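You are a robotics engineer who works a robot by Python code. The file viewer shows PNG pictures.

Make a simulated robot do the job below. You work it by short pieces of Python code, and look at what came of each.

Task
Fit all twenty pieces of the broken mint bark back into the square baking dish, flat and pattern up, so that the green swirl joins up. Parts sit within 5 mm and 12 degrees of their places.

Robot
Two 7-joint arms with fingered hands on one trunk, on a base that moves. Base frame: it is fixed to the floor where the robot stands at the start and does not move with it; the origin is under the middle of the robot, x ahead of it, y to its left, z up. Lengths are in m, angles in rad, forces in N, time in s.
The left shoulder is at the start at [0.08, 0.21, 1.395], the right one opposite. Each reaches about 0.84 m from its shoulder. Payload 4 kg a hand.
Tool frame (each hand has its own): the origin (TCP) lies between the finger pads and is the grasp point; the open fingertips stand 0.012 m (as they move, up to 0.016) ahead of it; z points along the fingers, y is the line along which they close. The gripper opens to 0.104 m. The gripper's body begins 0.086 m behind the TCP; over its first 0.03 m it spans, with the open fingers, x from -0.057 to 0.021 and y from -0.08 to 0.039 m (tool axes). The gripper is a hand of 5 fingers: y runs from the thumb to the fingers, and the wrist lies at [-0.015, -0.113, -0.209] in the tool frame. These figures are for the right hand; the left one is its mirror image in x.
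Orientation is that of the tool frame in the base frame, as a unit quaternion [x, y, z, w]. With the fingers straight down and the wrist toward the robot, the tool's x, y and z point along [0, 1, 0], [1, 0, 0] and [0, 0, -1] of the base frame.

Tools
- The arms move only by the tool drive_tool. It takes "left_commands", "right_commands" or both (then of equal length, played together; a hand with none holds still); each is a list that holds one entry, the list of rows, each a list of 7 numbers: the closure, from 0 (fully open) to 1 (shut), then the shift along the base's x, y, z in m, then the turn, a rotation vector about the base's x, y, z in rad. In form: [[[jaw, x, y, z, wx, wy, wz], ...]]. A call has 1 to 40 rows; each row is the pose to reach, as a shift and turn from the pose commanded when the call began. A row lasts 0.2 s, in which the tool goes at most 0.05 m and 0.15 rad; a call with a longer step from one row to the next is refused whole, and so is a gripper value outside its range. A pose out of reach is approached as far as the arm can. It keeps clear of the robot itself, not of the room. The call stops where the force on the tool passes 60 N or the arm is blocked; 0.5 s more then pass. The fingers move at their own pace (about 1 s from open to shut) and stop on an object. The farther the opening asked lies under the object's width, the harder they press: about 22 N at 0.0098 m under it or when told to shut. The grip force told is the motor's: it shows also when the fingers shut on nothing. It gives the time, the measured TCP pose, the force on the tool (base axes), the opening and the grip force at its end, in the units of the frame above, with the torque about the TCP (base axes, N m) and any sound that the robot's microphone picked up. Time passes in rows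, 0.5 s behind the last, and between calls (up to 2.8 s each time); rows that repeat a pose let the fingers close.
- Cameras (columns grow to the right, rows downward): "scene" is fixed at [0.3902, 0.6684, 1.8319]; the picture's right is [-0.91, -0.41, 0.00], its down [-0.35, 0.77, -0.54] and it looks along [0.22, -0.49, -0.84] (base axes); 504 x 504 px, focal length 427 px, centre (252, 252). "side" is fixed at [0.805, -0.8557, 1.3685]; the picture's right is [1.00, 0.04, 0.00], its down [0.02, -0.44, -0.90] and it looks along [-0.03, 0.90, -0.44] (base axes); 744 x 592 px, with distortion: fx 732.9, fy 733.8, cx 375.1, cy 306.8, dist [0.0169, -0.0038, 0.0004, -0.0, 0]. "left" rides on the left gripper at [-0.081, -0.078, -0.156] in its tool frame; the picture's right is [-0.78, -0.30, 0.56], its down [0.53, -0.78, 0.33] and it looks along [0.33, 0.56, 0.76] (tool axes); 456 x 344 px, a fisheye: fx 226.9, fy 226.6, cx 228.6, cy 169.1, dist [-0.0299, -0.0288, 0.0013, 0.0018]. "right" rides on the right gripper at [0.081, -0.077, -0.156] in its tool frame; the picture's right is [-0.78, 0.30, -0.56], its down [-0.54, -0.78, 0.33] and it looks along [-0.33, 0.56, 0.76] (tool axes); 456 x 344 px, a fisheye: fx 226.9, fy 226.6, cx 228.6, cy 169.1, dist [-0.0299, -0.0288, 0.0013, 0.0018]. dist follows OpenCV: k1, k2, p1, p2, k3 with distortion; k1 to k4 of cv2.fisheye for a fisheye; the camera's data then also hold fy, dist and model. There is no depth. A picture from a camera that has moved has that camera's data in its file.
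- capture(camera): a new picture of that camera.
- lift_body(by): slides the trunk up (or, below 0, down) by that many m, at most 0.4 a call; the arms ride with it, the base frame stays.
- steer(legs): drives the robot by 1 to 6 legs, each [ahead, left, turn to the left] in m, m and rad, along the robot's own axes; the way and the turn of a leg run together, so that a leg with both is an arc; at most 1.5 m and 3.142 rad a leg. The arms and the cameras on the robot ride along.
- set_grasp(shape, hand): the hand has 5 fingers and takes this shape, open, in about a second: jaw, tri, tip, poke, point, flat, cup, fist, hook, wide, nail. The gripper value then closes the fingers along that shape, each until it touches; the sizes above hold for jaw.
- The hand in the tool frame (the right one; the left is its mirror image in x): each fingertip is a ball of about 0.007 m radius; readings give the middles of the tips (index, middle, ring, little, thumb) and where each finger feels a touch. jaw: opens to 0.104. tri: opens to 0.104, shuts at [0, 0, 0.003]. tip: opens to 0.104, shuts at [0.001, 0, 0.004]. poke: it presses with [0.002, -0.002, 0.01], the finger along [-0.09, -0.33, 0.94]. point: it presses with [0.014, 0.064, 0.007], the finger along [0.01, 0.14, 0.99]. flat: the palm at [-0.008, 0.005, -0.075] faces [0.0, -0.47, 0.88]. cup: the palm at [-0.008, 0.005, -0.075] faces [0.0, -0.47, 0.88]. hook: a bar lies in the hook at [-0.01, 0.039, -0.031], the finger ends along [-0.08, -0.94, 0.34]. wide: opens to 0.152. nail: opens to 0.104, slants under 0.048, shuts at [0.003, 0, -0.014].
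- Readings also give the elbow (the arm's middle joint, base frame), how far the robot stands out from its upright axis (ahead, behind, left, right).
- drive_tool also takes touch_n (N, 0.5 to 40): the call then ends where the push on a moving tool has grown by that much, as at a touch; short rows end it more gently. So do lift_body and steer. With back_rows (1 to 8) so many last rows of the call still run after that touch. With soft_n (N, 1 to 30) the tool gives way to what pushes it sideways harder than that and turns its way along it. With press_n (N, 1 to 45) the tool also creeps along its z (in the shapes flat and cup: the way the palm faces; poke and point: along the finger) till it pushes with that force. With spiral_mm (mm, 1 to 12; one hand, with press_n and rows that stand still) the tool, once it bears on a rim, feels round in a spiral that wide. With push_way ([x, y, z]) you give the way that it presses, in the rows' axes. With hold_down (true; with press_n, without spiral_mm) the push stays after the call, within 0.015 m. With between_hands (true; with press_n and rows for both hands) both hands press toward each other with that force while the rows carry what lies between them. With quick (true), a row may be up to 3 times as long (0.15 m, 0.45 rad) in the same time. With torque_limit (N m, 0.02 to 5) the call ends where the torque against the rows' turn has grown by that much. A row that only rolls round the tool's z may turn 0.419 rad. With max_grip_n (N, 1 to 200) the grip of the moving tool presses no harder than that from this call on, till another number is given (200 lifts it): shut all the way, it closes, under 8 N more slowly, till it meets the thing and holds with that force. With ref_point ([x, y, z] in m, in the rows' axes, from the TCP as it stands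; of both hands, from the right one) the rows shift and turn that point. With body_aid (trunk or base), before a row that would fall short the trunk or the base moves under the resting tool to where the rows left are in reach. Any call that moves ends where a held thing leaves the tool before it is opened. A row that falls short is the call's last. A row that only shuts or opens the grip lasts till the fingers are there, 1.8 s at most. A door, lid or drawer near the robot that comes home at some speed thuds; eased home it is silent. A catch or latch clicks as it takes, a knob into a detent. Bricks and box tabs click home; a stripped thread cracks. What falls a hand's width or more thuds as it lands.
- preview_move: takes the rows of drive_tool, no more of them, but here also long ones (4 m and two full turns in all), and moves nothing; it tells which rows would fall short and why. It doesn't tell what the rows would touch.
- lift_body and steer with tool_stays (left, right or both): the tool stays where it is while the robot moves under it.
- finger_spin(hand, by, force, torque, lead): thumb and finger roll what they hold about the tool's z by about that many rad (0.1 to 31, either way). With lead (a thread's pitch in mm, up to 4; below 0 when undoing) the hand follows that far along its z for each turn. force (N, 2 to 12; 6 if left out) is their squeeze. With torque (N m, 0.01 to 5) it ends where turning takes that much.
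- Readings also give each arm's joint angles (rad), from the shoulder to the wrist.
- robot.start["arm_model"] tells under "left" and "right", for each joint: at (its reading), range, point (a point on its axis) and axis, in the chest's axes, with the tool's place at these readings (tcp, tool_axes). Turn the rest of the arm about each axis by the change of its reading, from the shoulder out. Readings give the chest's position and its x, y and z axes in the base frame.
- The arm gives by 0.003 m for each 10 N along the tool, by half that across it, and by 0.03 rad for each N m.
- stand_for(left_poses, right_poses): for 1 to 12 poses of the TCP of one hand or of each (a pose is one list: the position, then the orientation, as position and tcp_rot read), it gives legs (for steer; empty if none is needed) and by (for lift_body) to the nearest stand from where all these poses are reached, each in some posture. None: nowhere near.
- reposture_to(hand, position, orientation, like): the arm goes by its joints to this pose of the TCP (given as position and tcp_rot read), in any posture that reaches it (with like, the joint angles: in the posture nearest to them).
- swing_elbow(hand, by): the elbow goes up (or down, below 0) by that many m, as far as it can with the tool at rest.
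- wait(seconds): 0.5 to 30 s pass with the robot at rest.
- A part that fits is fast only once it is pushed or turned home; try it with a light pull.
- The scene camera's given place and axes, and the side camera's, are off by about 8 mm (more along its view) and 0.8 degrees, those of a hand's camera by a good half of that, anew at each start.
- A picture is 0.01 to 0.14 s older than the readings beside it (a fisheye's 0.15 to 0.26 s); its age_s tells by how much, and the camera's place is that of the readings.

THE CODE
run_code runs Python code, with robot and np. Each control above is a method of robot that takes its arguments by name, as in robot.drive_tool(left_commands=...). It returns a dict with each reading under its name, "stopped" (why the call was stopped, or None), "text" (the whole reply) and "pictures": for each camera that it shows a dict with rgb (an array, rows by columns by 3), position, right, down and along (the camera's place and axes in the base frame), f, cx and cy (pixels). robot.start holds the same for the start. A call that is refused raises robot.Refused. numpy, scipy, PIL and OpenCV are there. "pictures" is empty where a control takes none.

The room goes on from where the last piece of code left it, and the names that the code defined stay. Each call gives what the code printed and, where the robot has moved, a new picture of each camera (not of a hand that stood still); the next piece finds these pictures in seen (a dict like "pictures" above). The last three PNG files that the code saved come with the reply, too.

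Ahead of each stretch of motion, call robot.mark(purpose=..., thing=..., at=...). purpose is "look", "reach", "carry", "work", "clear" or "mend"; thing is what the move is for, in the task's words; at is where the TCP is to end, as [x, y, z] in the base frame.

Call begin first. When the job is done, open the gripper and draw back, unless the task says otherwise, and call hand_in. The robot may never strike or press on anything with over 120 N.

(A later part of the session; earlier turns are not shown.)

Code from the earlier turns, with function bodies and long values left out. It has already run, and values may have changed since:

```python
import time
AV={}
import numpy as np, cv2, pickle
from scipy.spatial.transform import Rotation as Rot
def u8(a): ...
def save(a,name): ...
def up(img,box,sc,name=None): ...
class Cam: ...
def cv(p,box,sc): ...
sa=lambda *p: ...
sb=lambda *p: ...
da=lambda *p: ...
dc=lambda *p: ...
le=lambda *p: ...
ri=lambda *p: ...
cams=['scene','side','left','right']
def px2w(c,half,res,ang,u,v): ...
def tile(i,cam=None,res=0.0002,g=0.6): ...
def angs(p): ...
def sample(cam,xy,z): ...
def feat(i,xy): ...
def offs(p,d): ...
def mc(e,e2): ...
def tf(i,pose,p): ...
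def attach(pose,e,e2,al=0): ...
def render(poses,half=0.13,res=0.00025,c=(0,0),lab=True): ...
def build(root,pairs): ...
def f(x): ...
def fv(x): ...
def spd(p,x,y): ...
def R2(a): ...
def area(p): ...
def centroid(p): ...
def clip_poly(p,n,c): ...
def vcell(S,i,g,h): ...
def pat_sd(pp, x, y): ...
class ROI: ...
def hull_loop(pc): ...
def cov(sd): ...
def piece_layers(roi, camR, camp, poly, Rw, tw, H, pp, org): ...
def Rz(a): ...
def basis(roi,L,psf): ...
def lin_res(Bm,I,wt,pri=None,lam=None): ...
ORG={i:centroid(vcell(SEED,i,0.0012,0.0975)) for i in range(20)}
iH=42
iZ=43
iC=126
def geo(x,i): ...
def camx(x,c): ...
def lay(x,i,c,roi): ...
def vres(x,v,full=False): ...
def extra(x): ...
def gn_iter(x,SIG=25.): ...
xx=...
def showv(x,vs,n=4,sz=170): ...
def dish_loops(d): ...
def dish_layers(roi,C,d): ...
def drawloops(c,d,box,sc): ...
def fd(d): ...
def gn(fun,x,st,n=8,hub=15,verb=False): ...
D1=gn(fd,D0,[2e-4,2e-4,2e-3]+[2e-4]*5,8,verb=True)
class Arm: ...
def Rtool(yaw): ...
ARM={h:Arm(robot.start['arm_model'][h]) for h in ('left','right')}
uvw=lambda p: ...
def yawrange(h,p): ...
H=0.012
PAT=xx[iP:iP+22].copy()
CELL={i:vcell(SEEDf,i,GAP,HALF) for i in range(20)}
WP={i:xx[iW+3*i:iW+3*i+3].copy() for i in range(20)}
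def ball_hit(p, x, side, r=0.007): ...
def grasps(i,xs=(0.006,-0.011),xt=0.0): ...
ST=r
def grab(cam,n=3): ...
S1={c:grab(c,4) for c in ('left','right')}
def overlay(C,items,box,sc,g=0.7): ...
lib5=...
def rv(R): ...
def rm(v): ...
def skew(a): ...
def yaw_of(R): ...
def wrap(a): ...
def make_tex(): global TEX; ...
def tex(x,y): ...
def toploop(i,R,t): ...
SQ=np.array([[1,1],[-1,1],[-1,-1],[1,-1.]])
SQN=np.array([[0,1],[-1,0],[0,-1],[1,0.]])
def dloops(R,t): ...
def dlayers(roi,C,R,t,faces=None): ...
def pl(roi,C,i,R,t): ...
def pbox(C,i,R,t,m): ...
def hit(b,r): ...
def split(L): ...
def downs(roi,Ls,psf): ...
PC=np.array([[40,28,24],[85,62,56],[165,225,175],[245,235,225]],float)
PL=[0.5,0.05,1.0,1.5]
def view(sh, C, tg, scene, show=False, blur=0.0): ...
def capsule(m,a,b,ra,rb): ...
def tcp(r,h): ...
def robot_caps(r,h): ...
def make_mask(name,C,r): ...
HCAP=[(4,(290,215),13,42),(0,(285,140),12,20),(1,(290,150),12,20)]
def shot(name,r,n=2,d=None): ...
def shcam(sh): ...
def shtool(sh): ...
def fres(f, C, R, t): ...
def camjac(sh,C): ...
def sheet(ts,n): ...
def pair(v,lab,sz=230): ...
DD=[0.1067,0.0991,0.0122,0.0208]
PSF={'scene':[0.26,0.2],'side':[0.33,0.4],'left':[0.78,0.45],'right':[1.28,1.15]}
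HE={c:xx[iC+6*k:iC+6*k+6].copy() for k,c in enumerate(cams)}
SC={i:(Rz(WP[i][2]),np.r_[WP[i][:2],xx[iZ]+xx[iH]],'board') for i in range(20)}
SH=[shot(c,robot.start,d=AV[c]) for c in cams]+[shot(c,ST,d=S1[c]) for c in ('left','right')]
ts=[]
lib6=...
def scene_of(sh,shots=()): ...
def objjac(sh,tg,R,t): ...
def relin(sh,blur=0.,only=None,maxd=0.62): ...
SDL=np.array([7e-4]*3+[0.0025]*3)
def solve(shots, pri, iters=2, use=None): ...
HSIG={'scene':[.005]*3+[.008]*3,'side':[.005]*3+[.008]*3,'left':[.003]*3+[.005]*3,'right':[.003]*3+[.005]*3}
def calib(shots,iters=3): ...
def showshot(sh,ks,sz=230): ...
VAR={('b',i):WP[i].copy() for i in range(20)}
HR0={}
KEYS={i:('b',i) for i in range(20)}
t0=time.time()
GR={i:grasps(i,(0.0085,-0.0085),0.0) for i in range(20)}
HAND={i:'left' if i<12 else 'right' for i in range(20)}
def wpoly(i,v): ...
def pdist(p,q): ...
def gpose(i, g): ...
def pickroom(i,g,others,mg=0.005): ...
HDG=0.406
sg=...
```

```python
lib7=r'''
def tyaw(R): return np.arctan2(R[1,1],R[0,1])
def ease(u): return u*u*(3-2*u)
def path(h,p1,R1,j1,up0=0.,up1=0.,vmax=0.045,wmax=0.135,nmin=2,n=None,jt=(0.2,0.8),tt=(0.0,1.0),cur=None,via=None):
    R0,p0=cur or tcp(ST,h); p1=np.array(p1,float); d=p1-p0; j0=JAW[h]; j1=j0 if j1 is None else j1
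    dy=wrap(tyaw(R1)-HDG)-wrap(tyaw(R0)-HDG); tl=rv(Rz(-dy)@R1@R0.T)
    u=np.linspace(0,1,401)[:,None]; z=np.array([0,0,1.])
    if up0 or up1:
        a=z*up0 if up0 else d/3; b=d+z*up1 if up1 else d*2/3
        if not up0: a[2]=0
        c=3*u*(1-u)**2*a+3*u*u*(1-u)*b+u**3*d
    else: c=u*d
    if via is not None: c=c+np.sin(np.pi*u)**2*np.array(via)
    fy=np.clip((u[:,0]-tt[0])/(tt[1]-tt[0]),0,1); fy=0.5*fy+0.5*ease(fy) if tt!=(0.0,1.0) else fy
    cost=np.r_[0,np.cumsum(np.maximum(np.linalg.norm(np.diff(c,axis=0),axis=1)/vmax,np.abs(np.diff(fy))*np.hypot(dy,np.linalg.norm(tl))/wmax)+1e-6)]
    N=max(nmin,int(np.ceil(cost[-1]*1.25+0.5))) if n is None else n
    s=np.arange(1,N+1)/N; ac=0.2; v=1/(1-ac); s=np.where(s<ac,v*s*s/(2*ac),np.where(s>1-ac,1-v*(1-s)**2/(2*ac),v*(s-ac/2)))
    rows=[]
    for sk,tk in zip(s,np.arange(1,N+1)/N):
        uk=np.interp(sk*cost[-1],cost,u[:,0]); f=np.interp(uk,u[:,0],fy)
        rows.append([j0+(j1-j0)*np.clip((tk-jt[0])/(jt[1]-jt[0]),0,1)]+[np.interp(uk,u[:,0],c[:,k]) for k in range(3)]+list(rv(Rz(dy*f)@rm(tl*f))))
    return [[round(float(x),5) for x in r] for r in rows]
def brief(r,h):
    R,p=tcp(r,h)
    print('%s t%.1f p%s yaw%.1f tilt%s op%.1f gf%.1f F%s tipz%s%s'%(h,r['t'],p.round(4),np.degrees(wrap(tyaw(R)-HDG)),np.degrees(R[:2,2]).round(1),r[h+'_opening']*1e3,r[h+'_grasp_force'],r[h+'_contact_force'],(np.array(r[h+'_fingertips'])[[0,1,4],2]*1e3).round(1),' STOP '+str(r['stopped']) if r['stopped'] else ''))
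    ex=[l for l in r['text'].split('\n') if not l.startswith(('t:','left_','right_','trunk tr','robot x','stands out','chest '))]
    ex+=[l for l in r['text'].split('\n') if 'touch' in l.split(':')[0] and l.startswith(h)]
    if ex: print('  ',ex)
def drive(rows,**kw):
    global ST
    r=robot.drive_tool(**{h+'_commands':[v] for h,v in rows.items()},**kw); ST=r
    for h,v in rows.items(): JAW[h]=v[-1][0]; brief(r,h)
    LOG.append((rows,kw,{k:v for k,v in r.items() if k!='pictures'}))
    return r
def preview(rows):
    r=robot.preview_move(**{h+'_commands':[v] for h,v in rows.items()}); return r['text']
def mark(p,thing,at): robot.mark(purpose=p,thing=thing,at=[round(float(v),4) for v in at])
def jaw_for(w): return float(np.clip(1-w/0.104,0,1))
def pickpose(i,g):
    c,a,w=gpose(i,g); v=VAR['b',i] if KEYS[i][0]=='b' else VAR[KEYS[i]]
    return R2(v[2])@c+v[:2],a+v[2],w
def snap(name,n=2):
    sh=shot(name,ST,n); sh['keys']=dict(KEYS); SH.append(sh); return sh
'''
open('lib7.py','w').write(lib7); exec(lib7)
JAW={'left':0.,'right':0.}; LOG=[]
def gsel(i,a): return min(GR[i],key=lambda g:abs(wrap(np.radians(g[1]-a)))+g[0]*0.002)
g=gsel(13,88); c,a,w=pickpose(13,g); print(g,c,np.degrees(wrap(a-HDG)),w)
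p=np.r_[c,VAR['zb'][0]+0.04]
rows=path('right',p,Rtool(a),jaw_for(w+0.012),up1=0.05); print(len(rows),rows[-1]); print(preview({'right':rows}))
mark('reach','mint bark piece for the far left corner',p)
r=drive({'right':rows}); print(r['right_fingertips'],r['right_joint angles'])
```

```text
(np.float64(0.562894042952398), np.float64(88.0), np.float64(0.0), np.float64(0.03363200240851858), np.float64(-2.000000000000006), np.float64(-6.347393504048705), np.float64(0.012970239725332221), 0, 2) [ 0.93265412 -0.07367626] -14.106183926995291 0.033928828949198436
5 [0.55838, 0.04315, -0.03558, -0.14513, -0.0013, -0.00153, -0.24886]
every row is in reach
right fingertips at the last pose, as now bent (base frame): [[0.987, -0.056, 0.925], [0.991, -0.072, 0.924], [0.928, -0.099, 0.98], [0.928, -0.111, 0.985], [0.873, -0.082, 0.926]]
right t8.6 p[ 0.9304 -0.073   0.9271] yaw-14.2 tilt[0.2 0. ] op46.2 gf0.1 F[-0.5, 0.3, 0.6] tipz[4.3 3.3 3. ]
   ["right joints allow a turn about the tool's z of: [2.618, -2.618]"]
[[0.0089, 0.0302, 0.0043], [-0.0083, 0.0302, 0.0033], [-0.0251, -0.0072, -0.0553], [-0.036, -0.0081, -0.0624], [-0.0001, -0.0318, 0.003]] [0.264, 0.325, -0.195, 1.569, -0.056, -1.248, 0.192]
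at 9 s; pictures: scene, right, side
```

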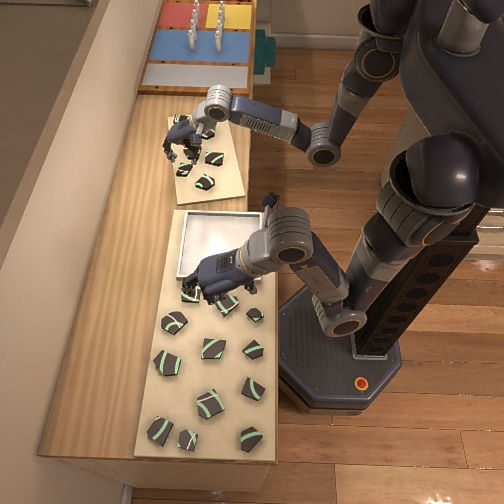

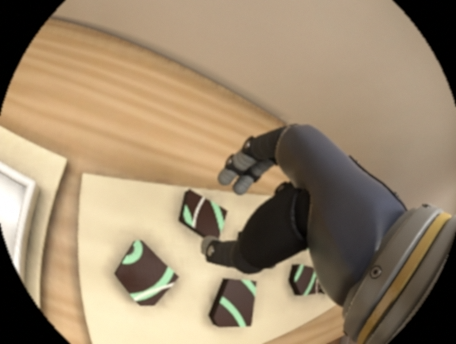

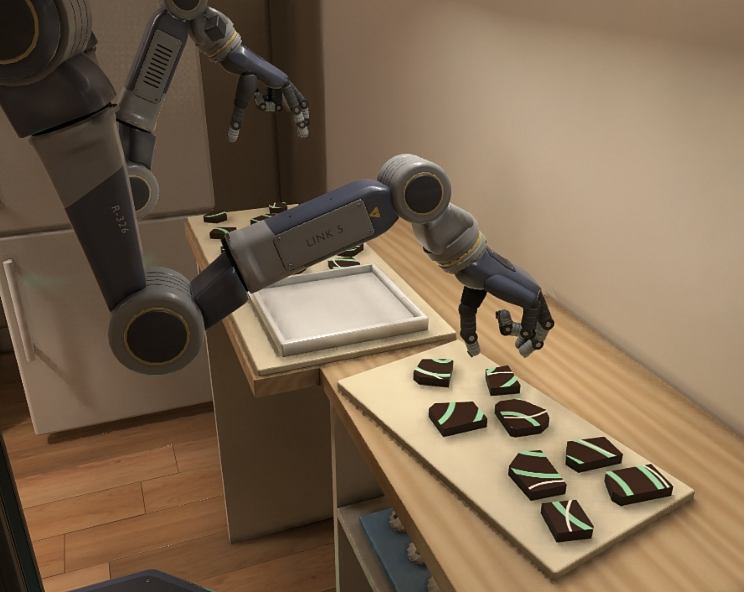

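```python
sh=snap('right',3); s2=snap('side',2)
for it in range(4):
    relin(sh,blur=1.5 if it==0 else 0); relin(s2,only=[12,13,14,15,16,17,18,19,'D'])
    sg,chi=calib(SH)
print(chi,VAR['zb'],sg['zb'],VAR['D'],sh['dl'].round(4),HE['right'].round(4))
print(' '.join('%s:%.1f/%d'%(f['tg'],f['chi'],f['rms']) for f in sh['f']))
def tipview(sh,h,box,sc,hs=None):
    C=shcam(sh); Rt,pt=shtool(hs) if hs else tcp(sh['r'],h); im=up(255*(np.clip(C.img,0,255)/255)**0.7*(0.75+0.25*sh['mask'][...,None]),box,sc).copy()
    for q in (np.array(sh['r'][h+'_fingertips'])@Rt.T+pt)[[0,1,4]]:
        w_=(q-C.p)/np.linalg.norm(q-C.p); a=np.cross(w_,[0,0,1]); a/=np.linalg.norm(a); b=np.cross(w_,a); an=np.linspace(0,6.283,24)[:,None]
        u=(C.proj(q+0.007*(np.cos(an)*a+np.sin(an)*b))-np.array(box[:2])+.5)*sc-.5
        for v in u: cv2.circle(im,tuple(v.round().astype(int)),1,(255,0,0),-1)
    return im
save(tipview(sh,'right',(170,120,320,290),6,sh),'a.png'); save(tipview(s2,'right',(440,270,570,400),8,sh),'b.png')
save(sheet(showshot(sh,[12,13,17,'D']),2),'c.png')
```

```text
0.30260592231379313 [0.88760238] [0.00192209] [0.70678331 0.12314416 0.40325283 0.89621992] [-0.0002  0.0001  0.0001  0.0009 -0.0002  0.0026] [ 0.0033  0.0023  0.0013  0.0007  0.0008 -0.0011]
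D:2.2/7 12:0.7/11 13:0.3/9 17:0.6/7 18:0.9/8
at 9 s; pictures: a.png, b.png, c.png
```

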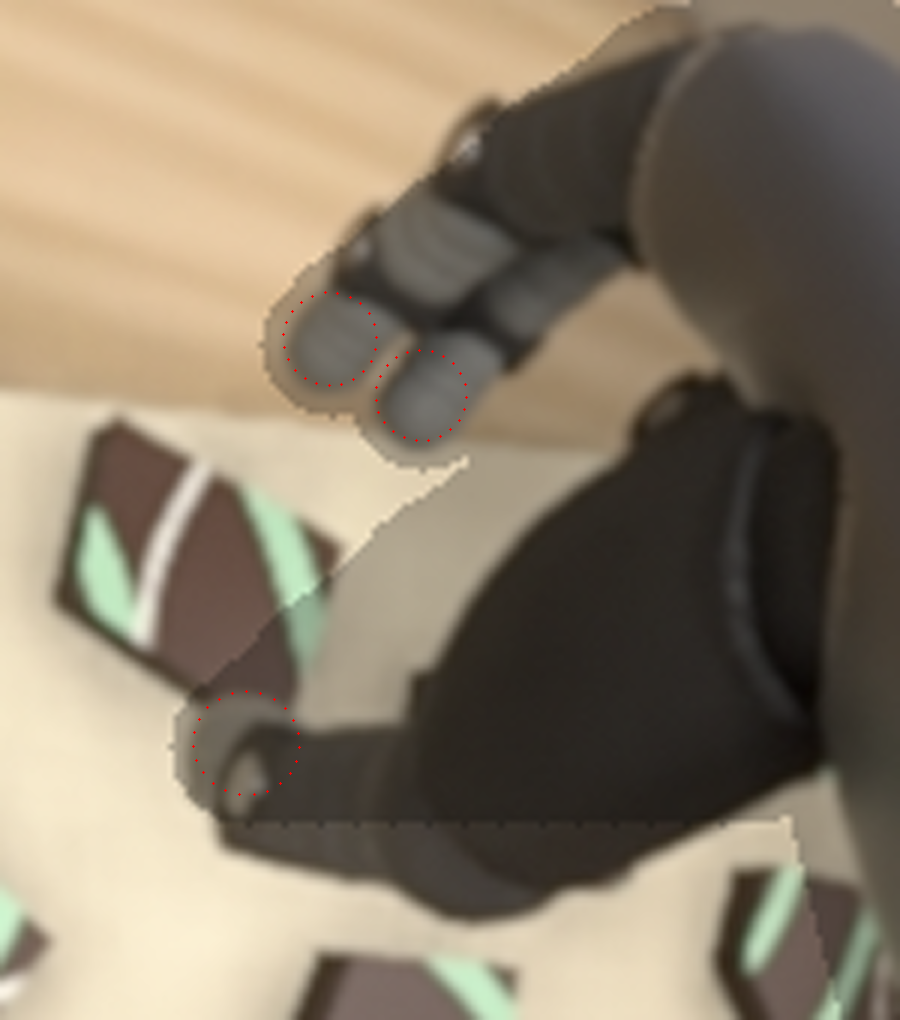

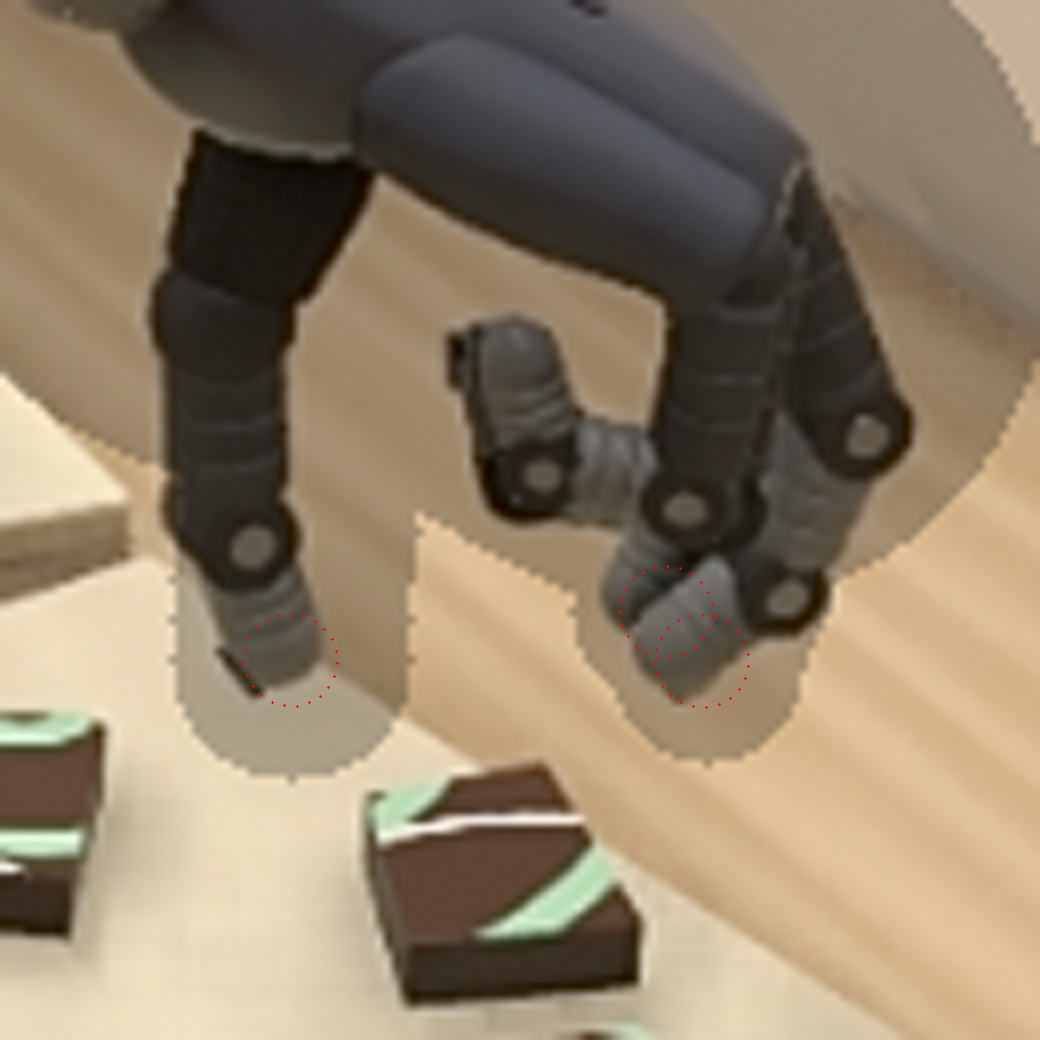

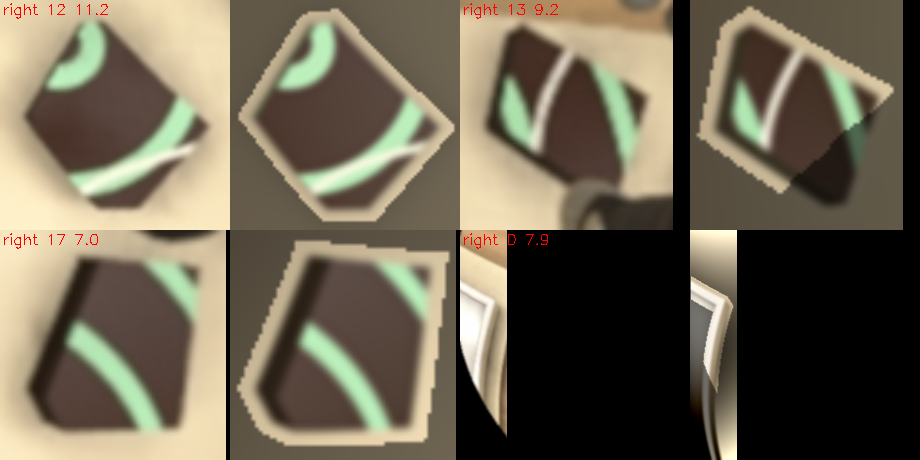

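```python
sl=snap('left',2); s3=snap('scene',2)
save(tipview(s2,'left',(215,70,325,150),10,sl),'a.png'); save(tipview(sl,'left',(160,120,290,310),6,sl),'b.png')
save(np.hstack([tipview(SH[1],'right',(10,130,190,230),5,SH[3])[:500],cv2.resize(tipview(SH[1],'left',(70,30,190,110),6,SH[2]),None,fx=1,fy=1)[:480].repeat(1,0).copy() if False else np.pad(tipview(SH[1],'left',(70,30,190,110),6,SH[2]),((0,20),(0,0),(0,0)))]),'c.png')
```

```text
at 9 s; pictures: a.png, b.png, c.png
```

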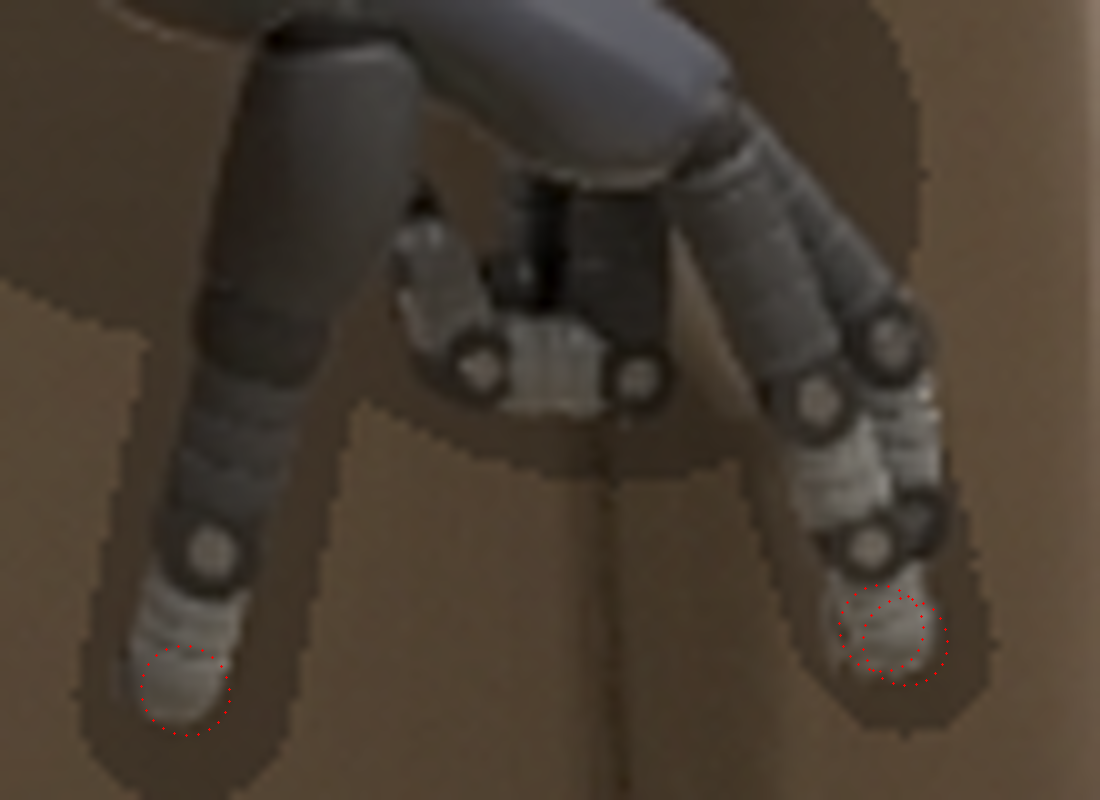

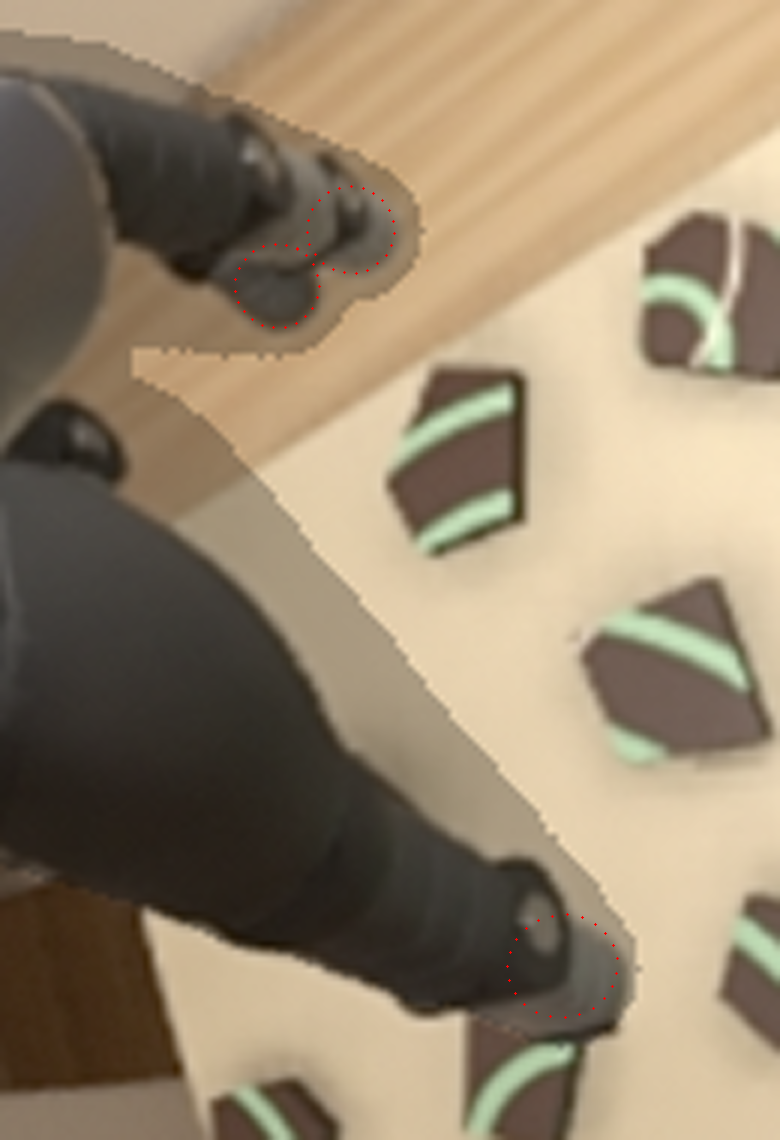

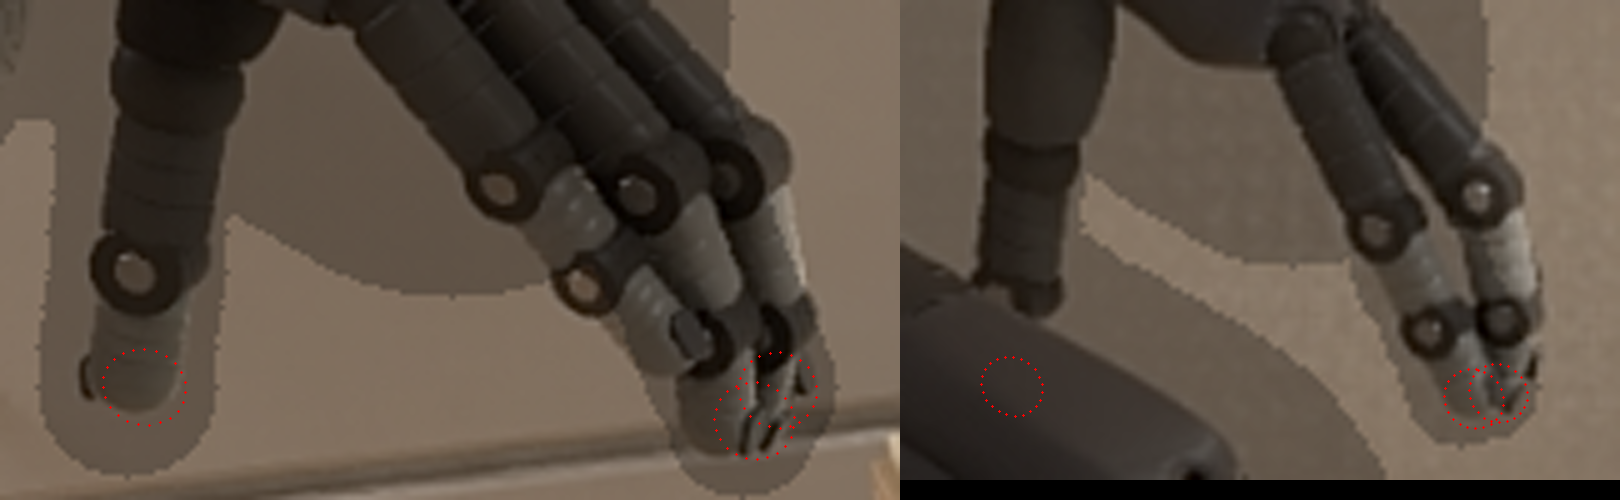

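```python
src=open('lib6.py').read()
src=src.replace("""        S=np.linalg.inv(A); d=-S@b""","""            for hs,q,uv,sgm in sh.get('pts',[]):
                if ('s',id(hs)) not in ix: continue
                Rt,pt=shtool(hs); X=pt+Rt@q; u0=C.proj(X); G=np.array([(C.proj(X+e*1e-4)-u0)/1e-4 for e in np.eye(3)]).T/sgm; r=(u0-uv)/sgm
                Jc=G@np.c_[-np.eye(3),skew(X-C.p)]; bl={}
                for k,J in [(('he',sh['name']),Jc@Jh),(('s',id(sh)),Jc@Js),(('s',id(hs)),G@np.c_[np.eye(3),-skew(X-pt)])]:
                    if k in ix: bl[k]=bl.get(k,0)+J
                ii=np.concatenate([ix[k] for k in bl]); J=np.hstack(list(bl.values())); A[np.ix_(ii,ii)]+=J.T@J; b[ii]+=J.T@r
        S=np.linalg.inv(A); d=-S@b""")
open('lib6.py','w').write(src); exec(src)
def addpt(s,hs,k,uv,box,sc,sg=0.8):
    s.setdefault('pts',[]).append((hs,np.array(hs['r'][hs['name']+'_fingertips'][k]),cv(uv,box,sc),sg))
addpt(s2,sh,4,(273,640),(440,270),8); addpt(s2,sh,1,(688,640),(440,270),8); addpt(s2,sh,0,(650,585),(440,270),8,1.2)
addpt(s2,sl,4,(177,680),(215,70),10); addpt(s2,sl,0,(880,633),(215,70),10); addpt(SH[1],SH[3],4,(135,371),(10,130),5,1.0)
for k,u in ((0,(333,342)),(1,(424,402)),(4,(243,742))): addpt(sh,sh,k,u,(170,120),6,0.9)
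for k,u in ((0,(355,231)),(1,(277,288)),(4,(566,972))): addpt(sl,sl,k,u,(160,120),6,0.9)
sl['f']=[]; s3['f']=[]
src=open('lib5.py').read()
src=src.replace("        for k,base,ra,rb in HCAP: capsule(m,tp[k],F(base),ra,rb)","""        for k,base,ra,rb in HCAP: capsule(m,tp[k],F(base),ra,rb)
        th=F(tp[4]) if name=='right' else (tp[4]-[456,6])*[-1,1]; a_=np.clip((281-th[1])/37,0,1.5); kn=np.array([243.,256])+a_*np.array([4,-6]); k2=np.array([268.,228])+a_*np.array([4,-2])
        capsule(m,F(th+[6,2]+a_*np.array([-3,5])),F(kn),13,19); capsule(m,F(kn),F(k2),19,29); capsule(m,F(k2),F((300,215)),29,37)""")
src=src.replace("HCAP=[(4,(290,215),13,42),(0,(285,140),12,20),(1,(290,150),12,20)]","HCAP=[(4,(260,245),11,15),(0,(280,132),11,19),(1,(285,148),11,18)]")
open('lib5.py','w').write(src); exec(src)
for s in SH: s['mask']=make_mask(s['name'],shcam(s),s['r'])
relin(sl)
for it in range(3):
    sg,chi=calib(SH,3); relin(sh)
print(chi,VAR['zb'],sg['zb'],VAR['D'],sh['dl'].round(4))
for c in HE: print(c,HE[c].round(4),sg['he',c].round(4))
for s in SH:
    for hs,q,uv,_ in s.get('pts',[]):
        Rt,pt=shtool(hs); print(s['name'],hs['name'],(shcam(s).proj(pt+Rt@q)-uv).round(1),end='; ')
save(np.hstack([tipview(sh,'right',(170,120,320,310),4,sh),tipview(sl,'left',(160,120,290,310),4,sl)]),'a.png')
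```

```text
0.3128138364508303 [0.88505971] [0.00057208] [0.70854154 0.12328889 0.40304557 0.89373049] [-0.0001  0.0006  0.0002  0.0012 -0.0006  0.0024]
scene [ 0.0041  0.0025  0.      0.0058  0.0111 -0.0128] [0.0023 0.0012 0.0013 0.001  0.002  0.0015]
side [-0.002   0.0006 -0.0037 -0.0049  0.0052  0.0035] [0.0013 0.0007 0.0012 0.0005 0.0012 0.0007]
left [-0.0011 -0.0042  0.0057  0.0004  0.0059 -0.0008] [0.0006 0.0006 0.0006 0.0019 0.0019 0.0017]
right [ 0.0033  0.0023  0.0042  0.0012  0.0006 -0.0011] [0.0005 0.0005 0.0005 0.0019 0.0016 0.0017]
side right [-0.1  0.5]; right right [-0.4 -0.3]; right right [-0.2 -0.8]; right right [0.4 1.5]; side right [0.7 0.3]; side right [0.1 0.4]; side right [0.5 1.2]; side left [0. 0.]; side left [ 1.7 -0.2]; left left [-0.8  0.2]; left left [-0.2  0.1]; left left [-0.3  0.8];
at 9 s; pictures: a.png
```

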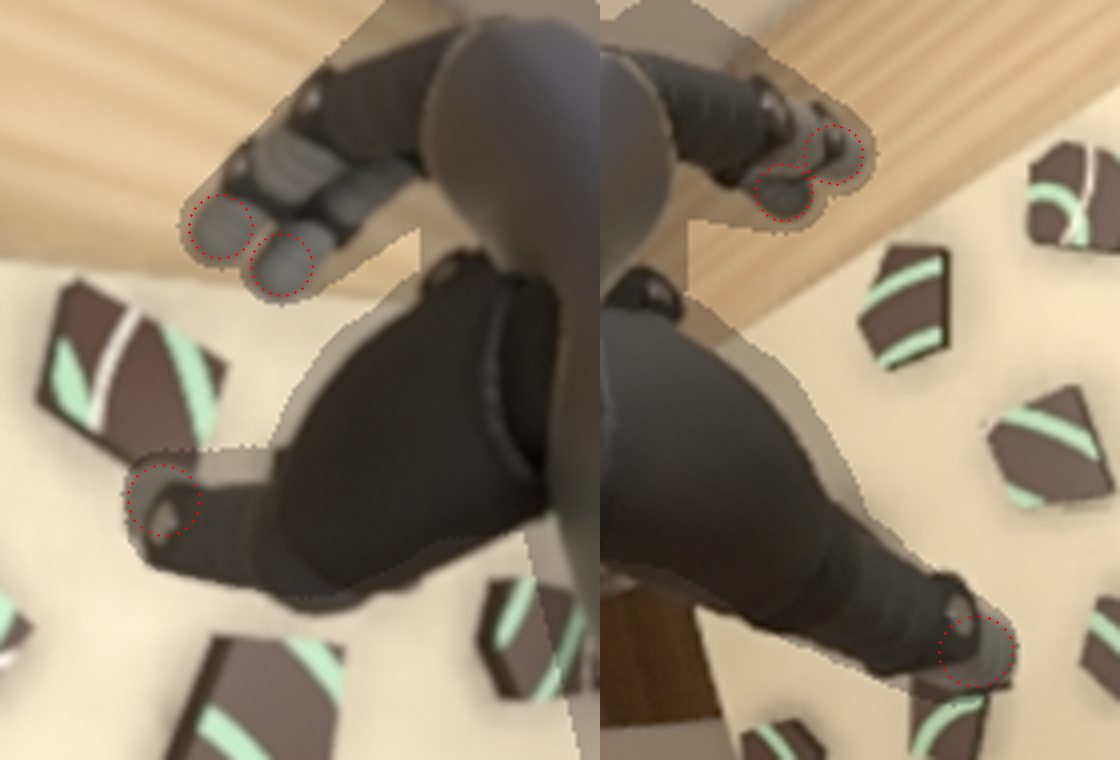

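```python
def tipmid(h):
    t=np.array(ST[h+'_fingertips']); return ((t[0]+t[1])/2+t[4])/2
i=13; h='right'
c,a,w=pickpose(i,g); Rg=Rtool(a); p=np.r_[c,VAR['zb'][0]-0.002]-Rg@np.array([0,-0.0005,0.0035]); print(p,tipmid(h))
rows=path(h,p,Rg,None,cur=shtool(sh),vmax=0.02); print(len(rows),rows[-1])
r=drive({h:rows})
sh=snap(h); s2=snap('side')
for it in range(2):
    relin(sh); relin(s2,only=[12,13,14,15,16,17,18,19]); solve([sh],{})
print(sh['dl'].round(4),shtool(sh)[1]-p,' '.join('%s:%.1f/%d'%(f['tg'],f['chi'],f['rms']) for f in sh['f']))
save(tipview(sh,'right',(170,120,320,290),6,sh),'a.png'); save(tipview(s2,'right',(440,300,570,430),8,sh),'b.png')
```

```text
[ 0.93527933 -0.07431277  0.88655971] [ 1.0e-04 -8.0e-04  3.4e-03]
4 [0.55838, 0.00497, -0.00187, -0.04075, -0.0014, 0.00342, -0.00432]
right t9.9 p[ 0.9361 -0.0734  0.8882] yaw-14.5 tilt[-0.2 -0.1] op46.2 gf0.1 F[-0.3, 0.4, 0.1] tipz[4.3 3.3 3. ]
   ["right joints allow a turn about the tool's z of: [2.269, -2.269]"]
[-0.0002 -0.      0.0012  0.     -0.0001 -0.0009] [0.00065369 0.00088874 0.0028692 ] D:2.4/6 12:0.8/12 13:0.6/15 14:1.0/29 17:0.8/9
at 10 s; pictures: scene, right, side, a.png, b.png
```

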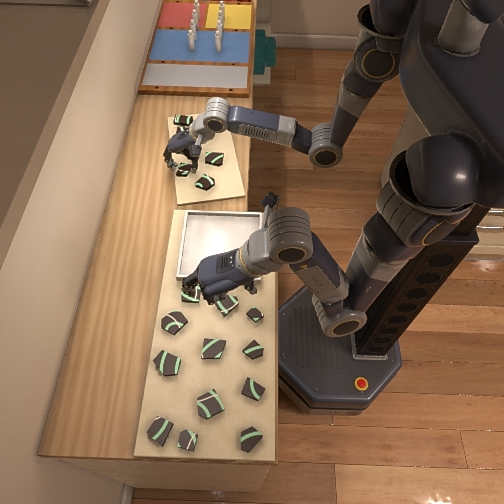

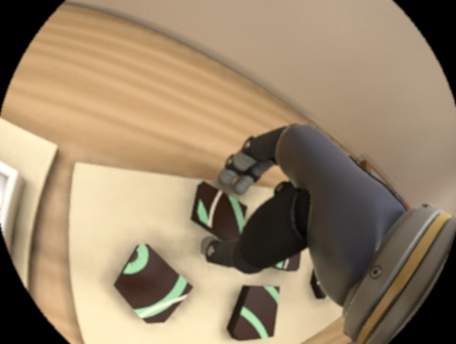

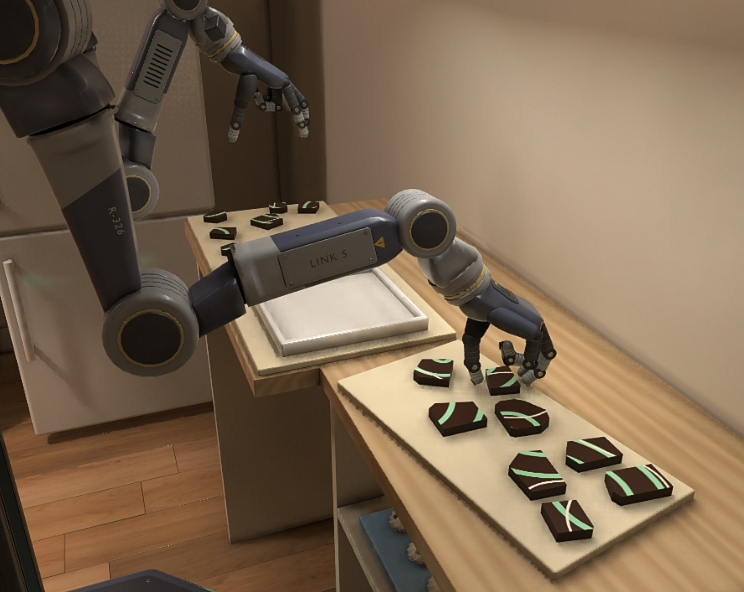

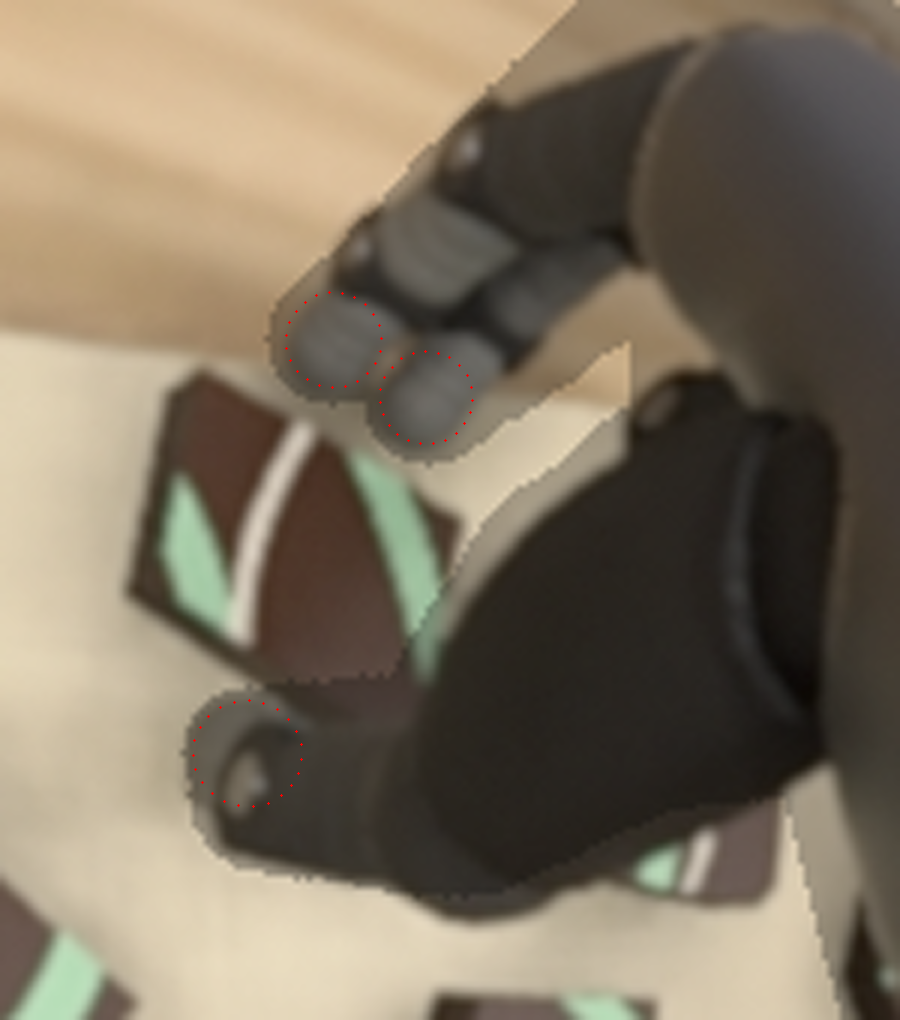

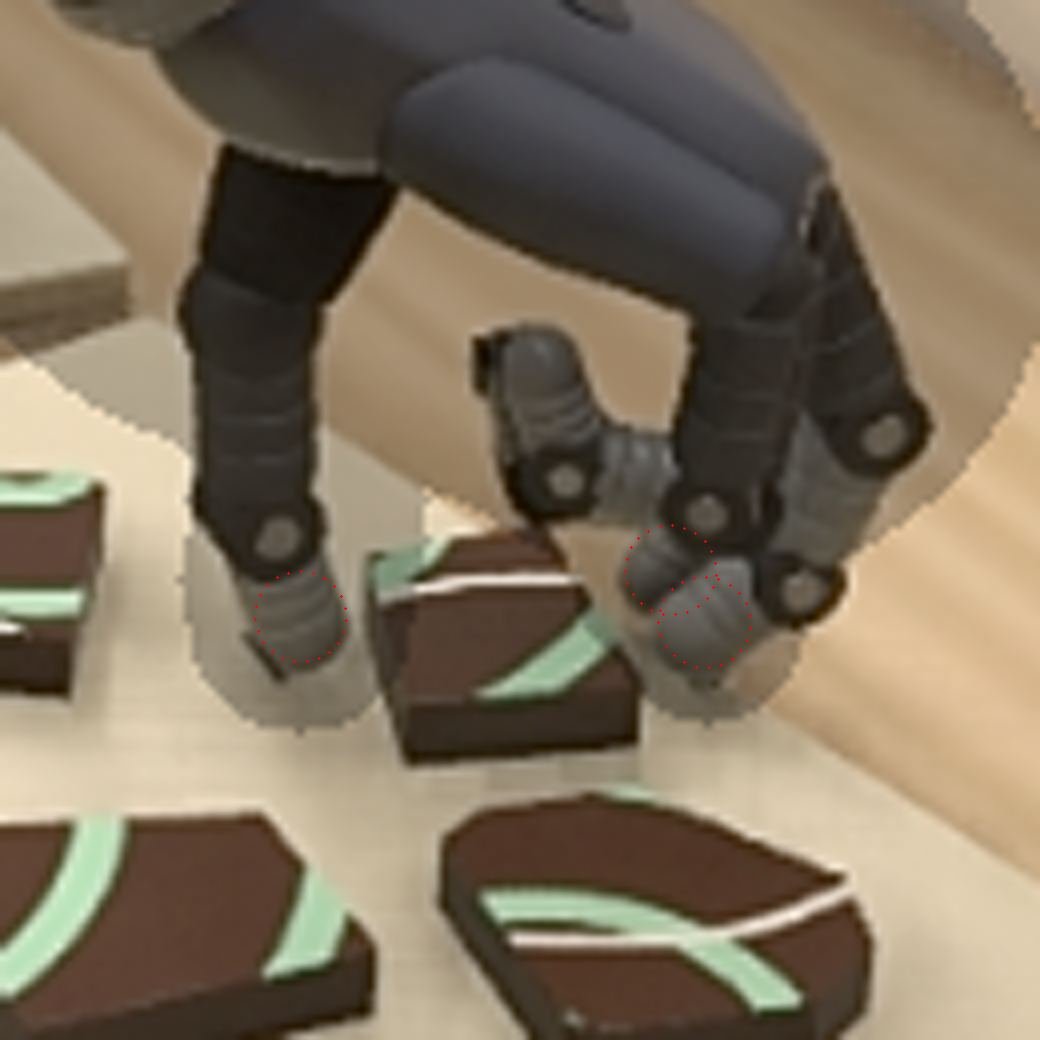

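```python
def cam_in_tool(d,r,h):
    C=Cam(d); Rt,pt=tcp(r,h); return Rt.T@(C.p-pt),Rt.T@C.R
for s in SH:
    if s['name'] in ('left','right'):
        t_,R_=cam_in_tool(s['d'],s['r'],s['name']); print(s['name'],s['r']['t'],(t_*1e3).round(2),rv(R_).round(4))
t_,R_=cam_in_tool(ST['pictures']['right'],ST,'right'); print('reply',(t_*1e3).round(2),rv(R_).round(4), ST['pictures']['right']['position'], sh['d']['position'],seen['right']['position'])
print(ST['text'])
print(np.abs(ST['pictures']['right']['rgb'].astype(float)/ST['pictures']['right']['rgb'].mean()-sh['d']['rgb']/sh['d']['rgb'].mean()).mean())
sa_=shot('right',ST,d=dict(ST['pictures']['right'])); sa_['keys']=dict(KEYS)
for it in range(3): relin(sa_); solve([sa_],{})
print(shtool(sa_)[1]-shtool(sh)[1])
save(sheet(showshot(sh,[12,13,17,14]),2),'a.png')
```

```text
left 0.0 [ -82.6  -77.7 -157.5] [-0.6731 -0.6723 -2.508 ]
right 0.0 [  81.73  -77.12 -155.67] [-0.6752  0.6716  2.5051]
left 6.3 [ -82.95  -79.15 -156.58] [-0.6748 -0.6671 -2.5079]
right 6.3 [  83.07  -76.66 -154.78] [-0.6749  0.6708  2.5091]
right 8.6 [  82.08  -77.38 -154.94] [-0.6745  0.6721  2.5082]
left 8.6 [ -82.95  -79.15 -156.58] [-0.6749 -0.6672 -2.5079]
right 9.9 [  81.73  -77.09 -153.36] [-0.6745  0.6733  2.5051]
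Traceback (most recent call last):
  File "code28", line 7, in <module>
    t_,R_=cam_in_tool(ST['pictures']['right'],ST,'right'); print('reply',(t_*1e3).round(2),rv(R_).round(4), ST['pictures']['right']['position'], sh['d']['position'],seen['right']['position'])
                      ~~~~~~~~~~~~~~^^^^^^^^^
KeyError: 'right'
at 10 s; pictures: none, as the robot has not moved
```

```python
CT={'right':(np.array([0.0813,-0.0771,-0.1557]),rm([-0.6748,0.6720,2.5069])),'left':(np.array([-0.0813,-0.0778,-0.1562]),rm([-0.6740,-0.6697,-2.5080]))}
def fixtool(sh):
    h=sh['name']
    if h in CT:
        C=Cam(sh['d']); Rt=C.R@CT[h][1].T; sh.setdefault('read',tcp(sh['r'],h)); sh['r']=dict(sh['r'])
        sh['r'][h+'_position']=C.p-Rt@CT[h][0]; sh['r'][h+'_tcp_rot']=Rot.from_matrix(Rt).as_quat()
def snap(name,n=2):
    sh=shot(name,ST,n); fixtool(sh); sh['mask']=make_mask(name,shcam(sh),sh['r']); sh['keys']=dict(KEYS); SH.append(sh); return sh
for s in SH: fixtool(s)
addpt(s2,sh,4,(298,620),(440,300),8); addpt(s2,sh,1,(708,622),(440,300),8); addpt(s2,sh,0,(668,567),(440,300),8,1.2)
for it in range(3):
    sg,chi=calib(SH,3); relin(sh)
print(chi,VAR['zb'],sg['zb'],VAR['D'])
for c_ in HE: print(c_,HE[c_].round(4),sg['he',c_].round(4))
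for s in SH:
    if s['name'] in CT: print(s['name'],(s['dl']*1e3).round(1),((shtool(s)[1]-s['read'][1])*1e3).round(1),shtool(s)[1].round(4))
c,a,w=pickpose(i,g); p=np.r_[c,VAR['zb'][0]-0.002]-Rg@np.array([0,-0.0005,0.0035]); print(p-shtool(sh)[1])
save(sheet(showshot(sh,[12,13,17,14]),2),'a.png')
```

```text
0.3529553761219002 [0.88400665] [0.00049248] [0.70804394 0.12335046 0.40314503 0.89261428]
scene [ 0.0052  0.003   0.0009  0.0056  0.0105 -0.0137] [0.0023 0.0012 0.0013 0.001  0.002  0.0015]
side [-0.0015  0.0013 -0.0032 -0.0051  0.0043  0.0032] [0.0012 0.0006 0.001  0.0004 0.0011 0.0007]
left [ 0.0002 -0.0035  0.0059 -0.      0.0049 -0.0012] [0.0006 0.0006 0.0006 0.0019 0.0019 0.0017]
right [ 0.0025  0.0027  0.0045  0.002   0.0002 -0.0012] [0.0005 0.0004 0.0004 0.0017 0.0015 0.0016]
left [-0.7 -0.1 -0.5 -0.8  3.6 -0.2] [-0.3 -1.6  0.9] [0.3974 0.247  1.171 ]
right [-0.2 -0.5 -0.3 -1.1  1.  -1.7] [-0.1 -0.1 -0.3] [ 0.5246 -0.2127  1.1519]
left [ 0.6  0.3 -0.2  0.2 -1.1  0.4] [-0.3 -1.7  0.2] [0.589  0.3349 1.0906]
right [ 0.2 -0.1  0.2 -0.5 -0.5 -0.5] [-0.4  1.5 -0.8] [ 0.8891 -0.0366  1.0721]
right [-0.1  0.4 -0.   1.1 -0.6  2.8] [-0.5  1.2 -0.8] [ 0.9299 -0.0718  0.9263]
left [ 0.5  0.1 -0.5  0.7 -1.1  0.2] [-0.4 -1.9 -0.1] [0.5889 0.3347 1.0903]
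right [-0.2 -0.1  1.3  1.2 -0.5 -0.4] [-0.   0.5 -1. ] [ 0.9361 -0.0729  0.8872]
[-0.00111059 -0.00114507 -0.00174087]
at 10 s; pictures: a.png
```

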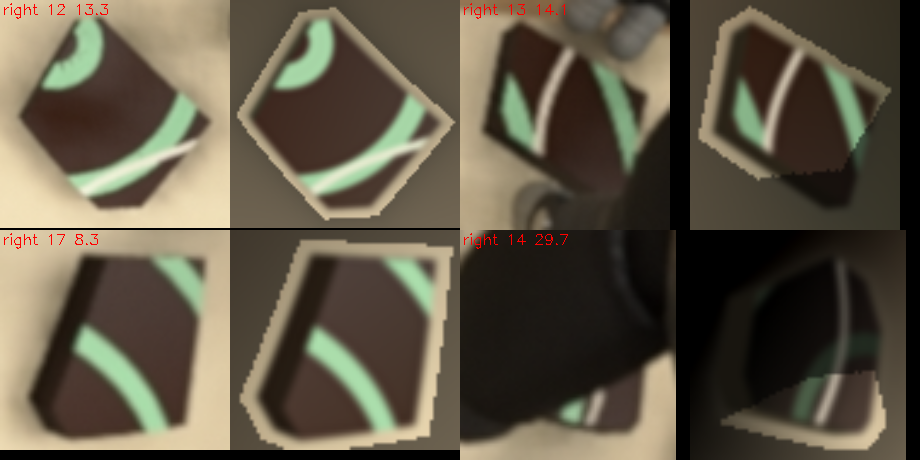

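```python
src=open('lib5.py').read()
src=src.replace("psf=list(PSF[sh['name']])","psf=list(sh.get('psf',PSF[sh['name']]))")
src=src.replace("capsule(m,F(th+[6,2]+a_*np.array([-3,5])),F(kn),13,19); capsule(m,F(kn),F(k2),19,29); capsule(m,F(k2),F((300,215)),29,37)","capsule(m,F(th+[6,2]+a_*np.array([-3,6])),F(kn+[0,2]),14,20); capsule(m,F(kn+[0,3]),F(k2+[2,4]),22,33); capsule(m,F(k2+[2,4]),F((300,219)),33,40)")
open('lib5.py','w').write(src); exec(src)
for s in SH: s['mask']=make_mask(s['name'],shcam(s),s['r'])
def rmsv(s,ks):
    C=shcam(s); sc=scene_of(s); v=[view(s,C,k,sc,show=True) for k in ks]; return [round(float(q[2]),1) for q in v if q]
for s,ks in ((SH[5],[12,13]),(SH[6],[12,13,17]),(sh,[12,13,17]),(SH[4],[1,2,6,7,10])):
    for psf in ([0.5,0],[0.7,0],[0.9,0],[0.7,0.5],[0.9,0.5],[1.1,0.5],[1.0,1.1],[1.28,1.15]):
        s['psf']=psf; print(s['name'],psf,rmsv(s,ks),end=' | ')
    del s['psf']; print()
C=shcam(sh); v=view(sh,C,12,scene_of(sh),show=True); v2=view(sh,C,13,scene_of(sh),show=True)
save(np.vstack([np.hstack([cv2.resize(u8(q),(440,440),interpolation=cv2.INTER_CUBIC) for q in (x[0],x[1],128+2*(x[0]-x[1]))]) for x in (v,v2)]),'a.png')
```

```text
right [0.5, 0] [10.8, 12.9] | right [0.7, 0] [9.2, 10.6] | right [0.9, 0] [8.6, 9.4] | right [0.7, 0.5] [10.7, 12.5] | right [0.9, 0.5] [9.1, 10.2] | right [1.1, 0.5] [8.6, 9.7] | right [1.0, 1.1] [9.5, 10.6] | right [1.28, 1.15] [8.8, 9.9] | 
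right [0.5, 0] [12.8, 12.4, 9.3] | right [0.7, 0] [11.8, 10.4, 7.6] | right [0.9, 0] [11.3, 9.3, 6.9] | right [0.7, 0.5] [12.9, 12.2, 9.1] | right [0.9, 0.5] [11.7, 10.1, 7.4] | right [1.1, 0.5] [11.3, 9.2, 6.9] | right [1.0, 1.1] [12.0, 10.4, 7.8] | right [1.28, 1.15] [11.4, 9.2, 7.0] | 
right [0.5, 0] [14.5, 14.8, 10.1] | right [0.7, 0] [13.6, 14.1, 8.7] | right [0.9, 0] [13.1, 13.8, 8.3] | right [0.7, 0.5] [14.7, 15.0, 10.0] | right [0.9, 0.5] [13.7, 14.1, 8.7] | right [1.1, 0.5] [13.1, 13.9, 8.3] | right [1.0, 1.1] [14.1, 14.3, 8.9] | right [1.28, 1.15] [13.3, 14.0, 8.3] | 
left [0.5, 0] [9.0, 8.6, 7.7, 7.7, 6.5] | left [0.7, 0] [8.8, 7.5, 7.2, 7.9, 6.5] | left [0.9, 0] [9.6, 8.1, 7.6, 8.9, 7.2] | left [0.7, 0.5] [9.0, 8.1, 7.5, 7.6, 6.6] | left [0.9, 0.5] [8.9, 7.5, 7.3, 8.1, 6.8] | left [1.1, 0.5] [10.1, 8.7, 7.9, 9.3, 7.7] | left [1.0, 1.1] [9.0, 7.7, 7.4, 8.1, 7.0] | left [1.28, 1.15] [10.9, 9.4, 8.3, 9.7, 8.2] |
at 10 s; pictures: a.png
```

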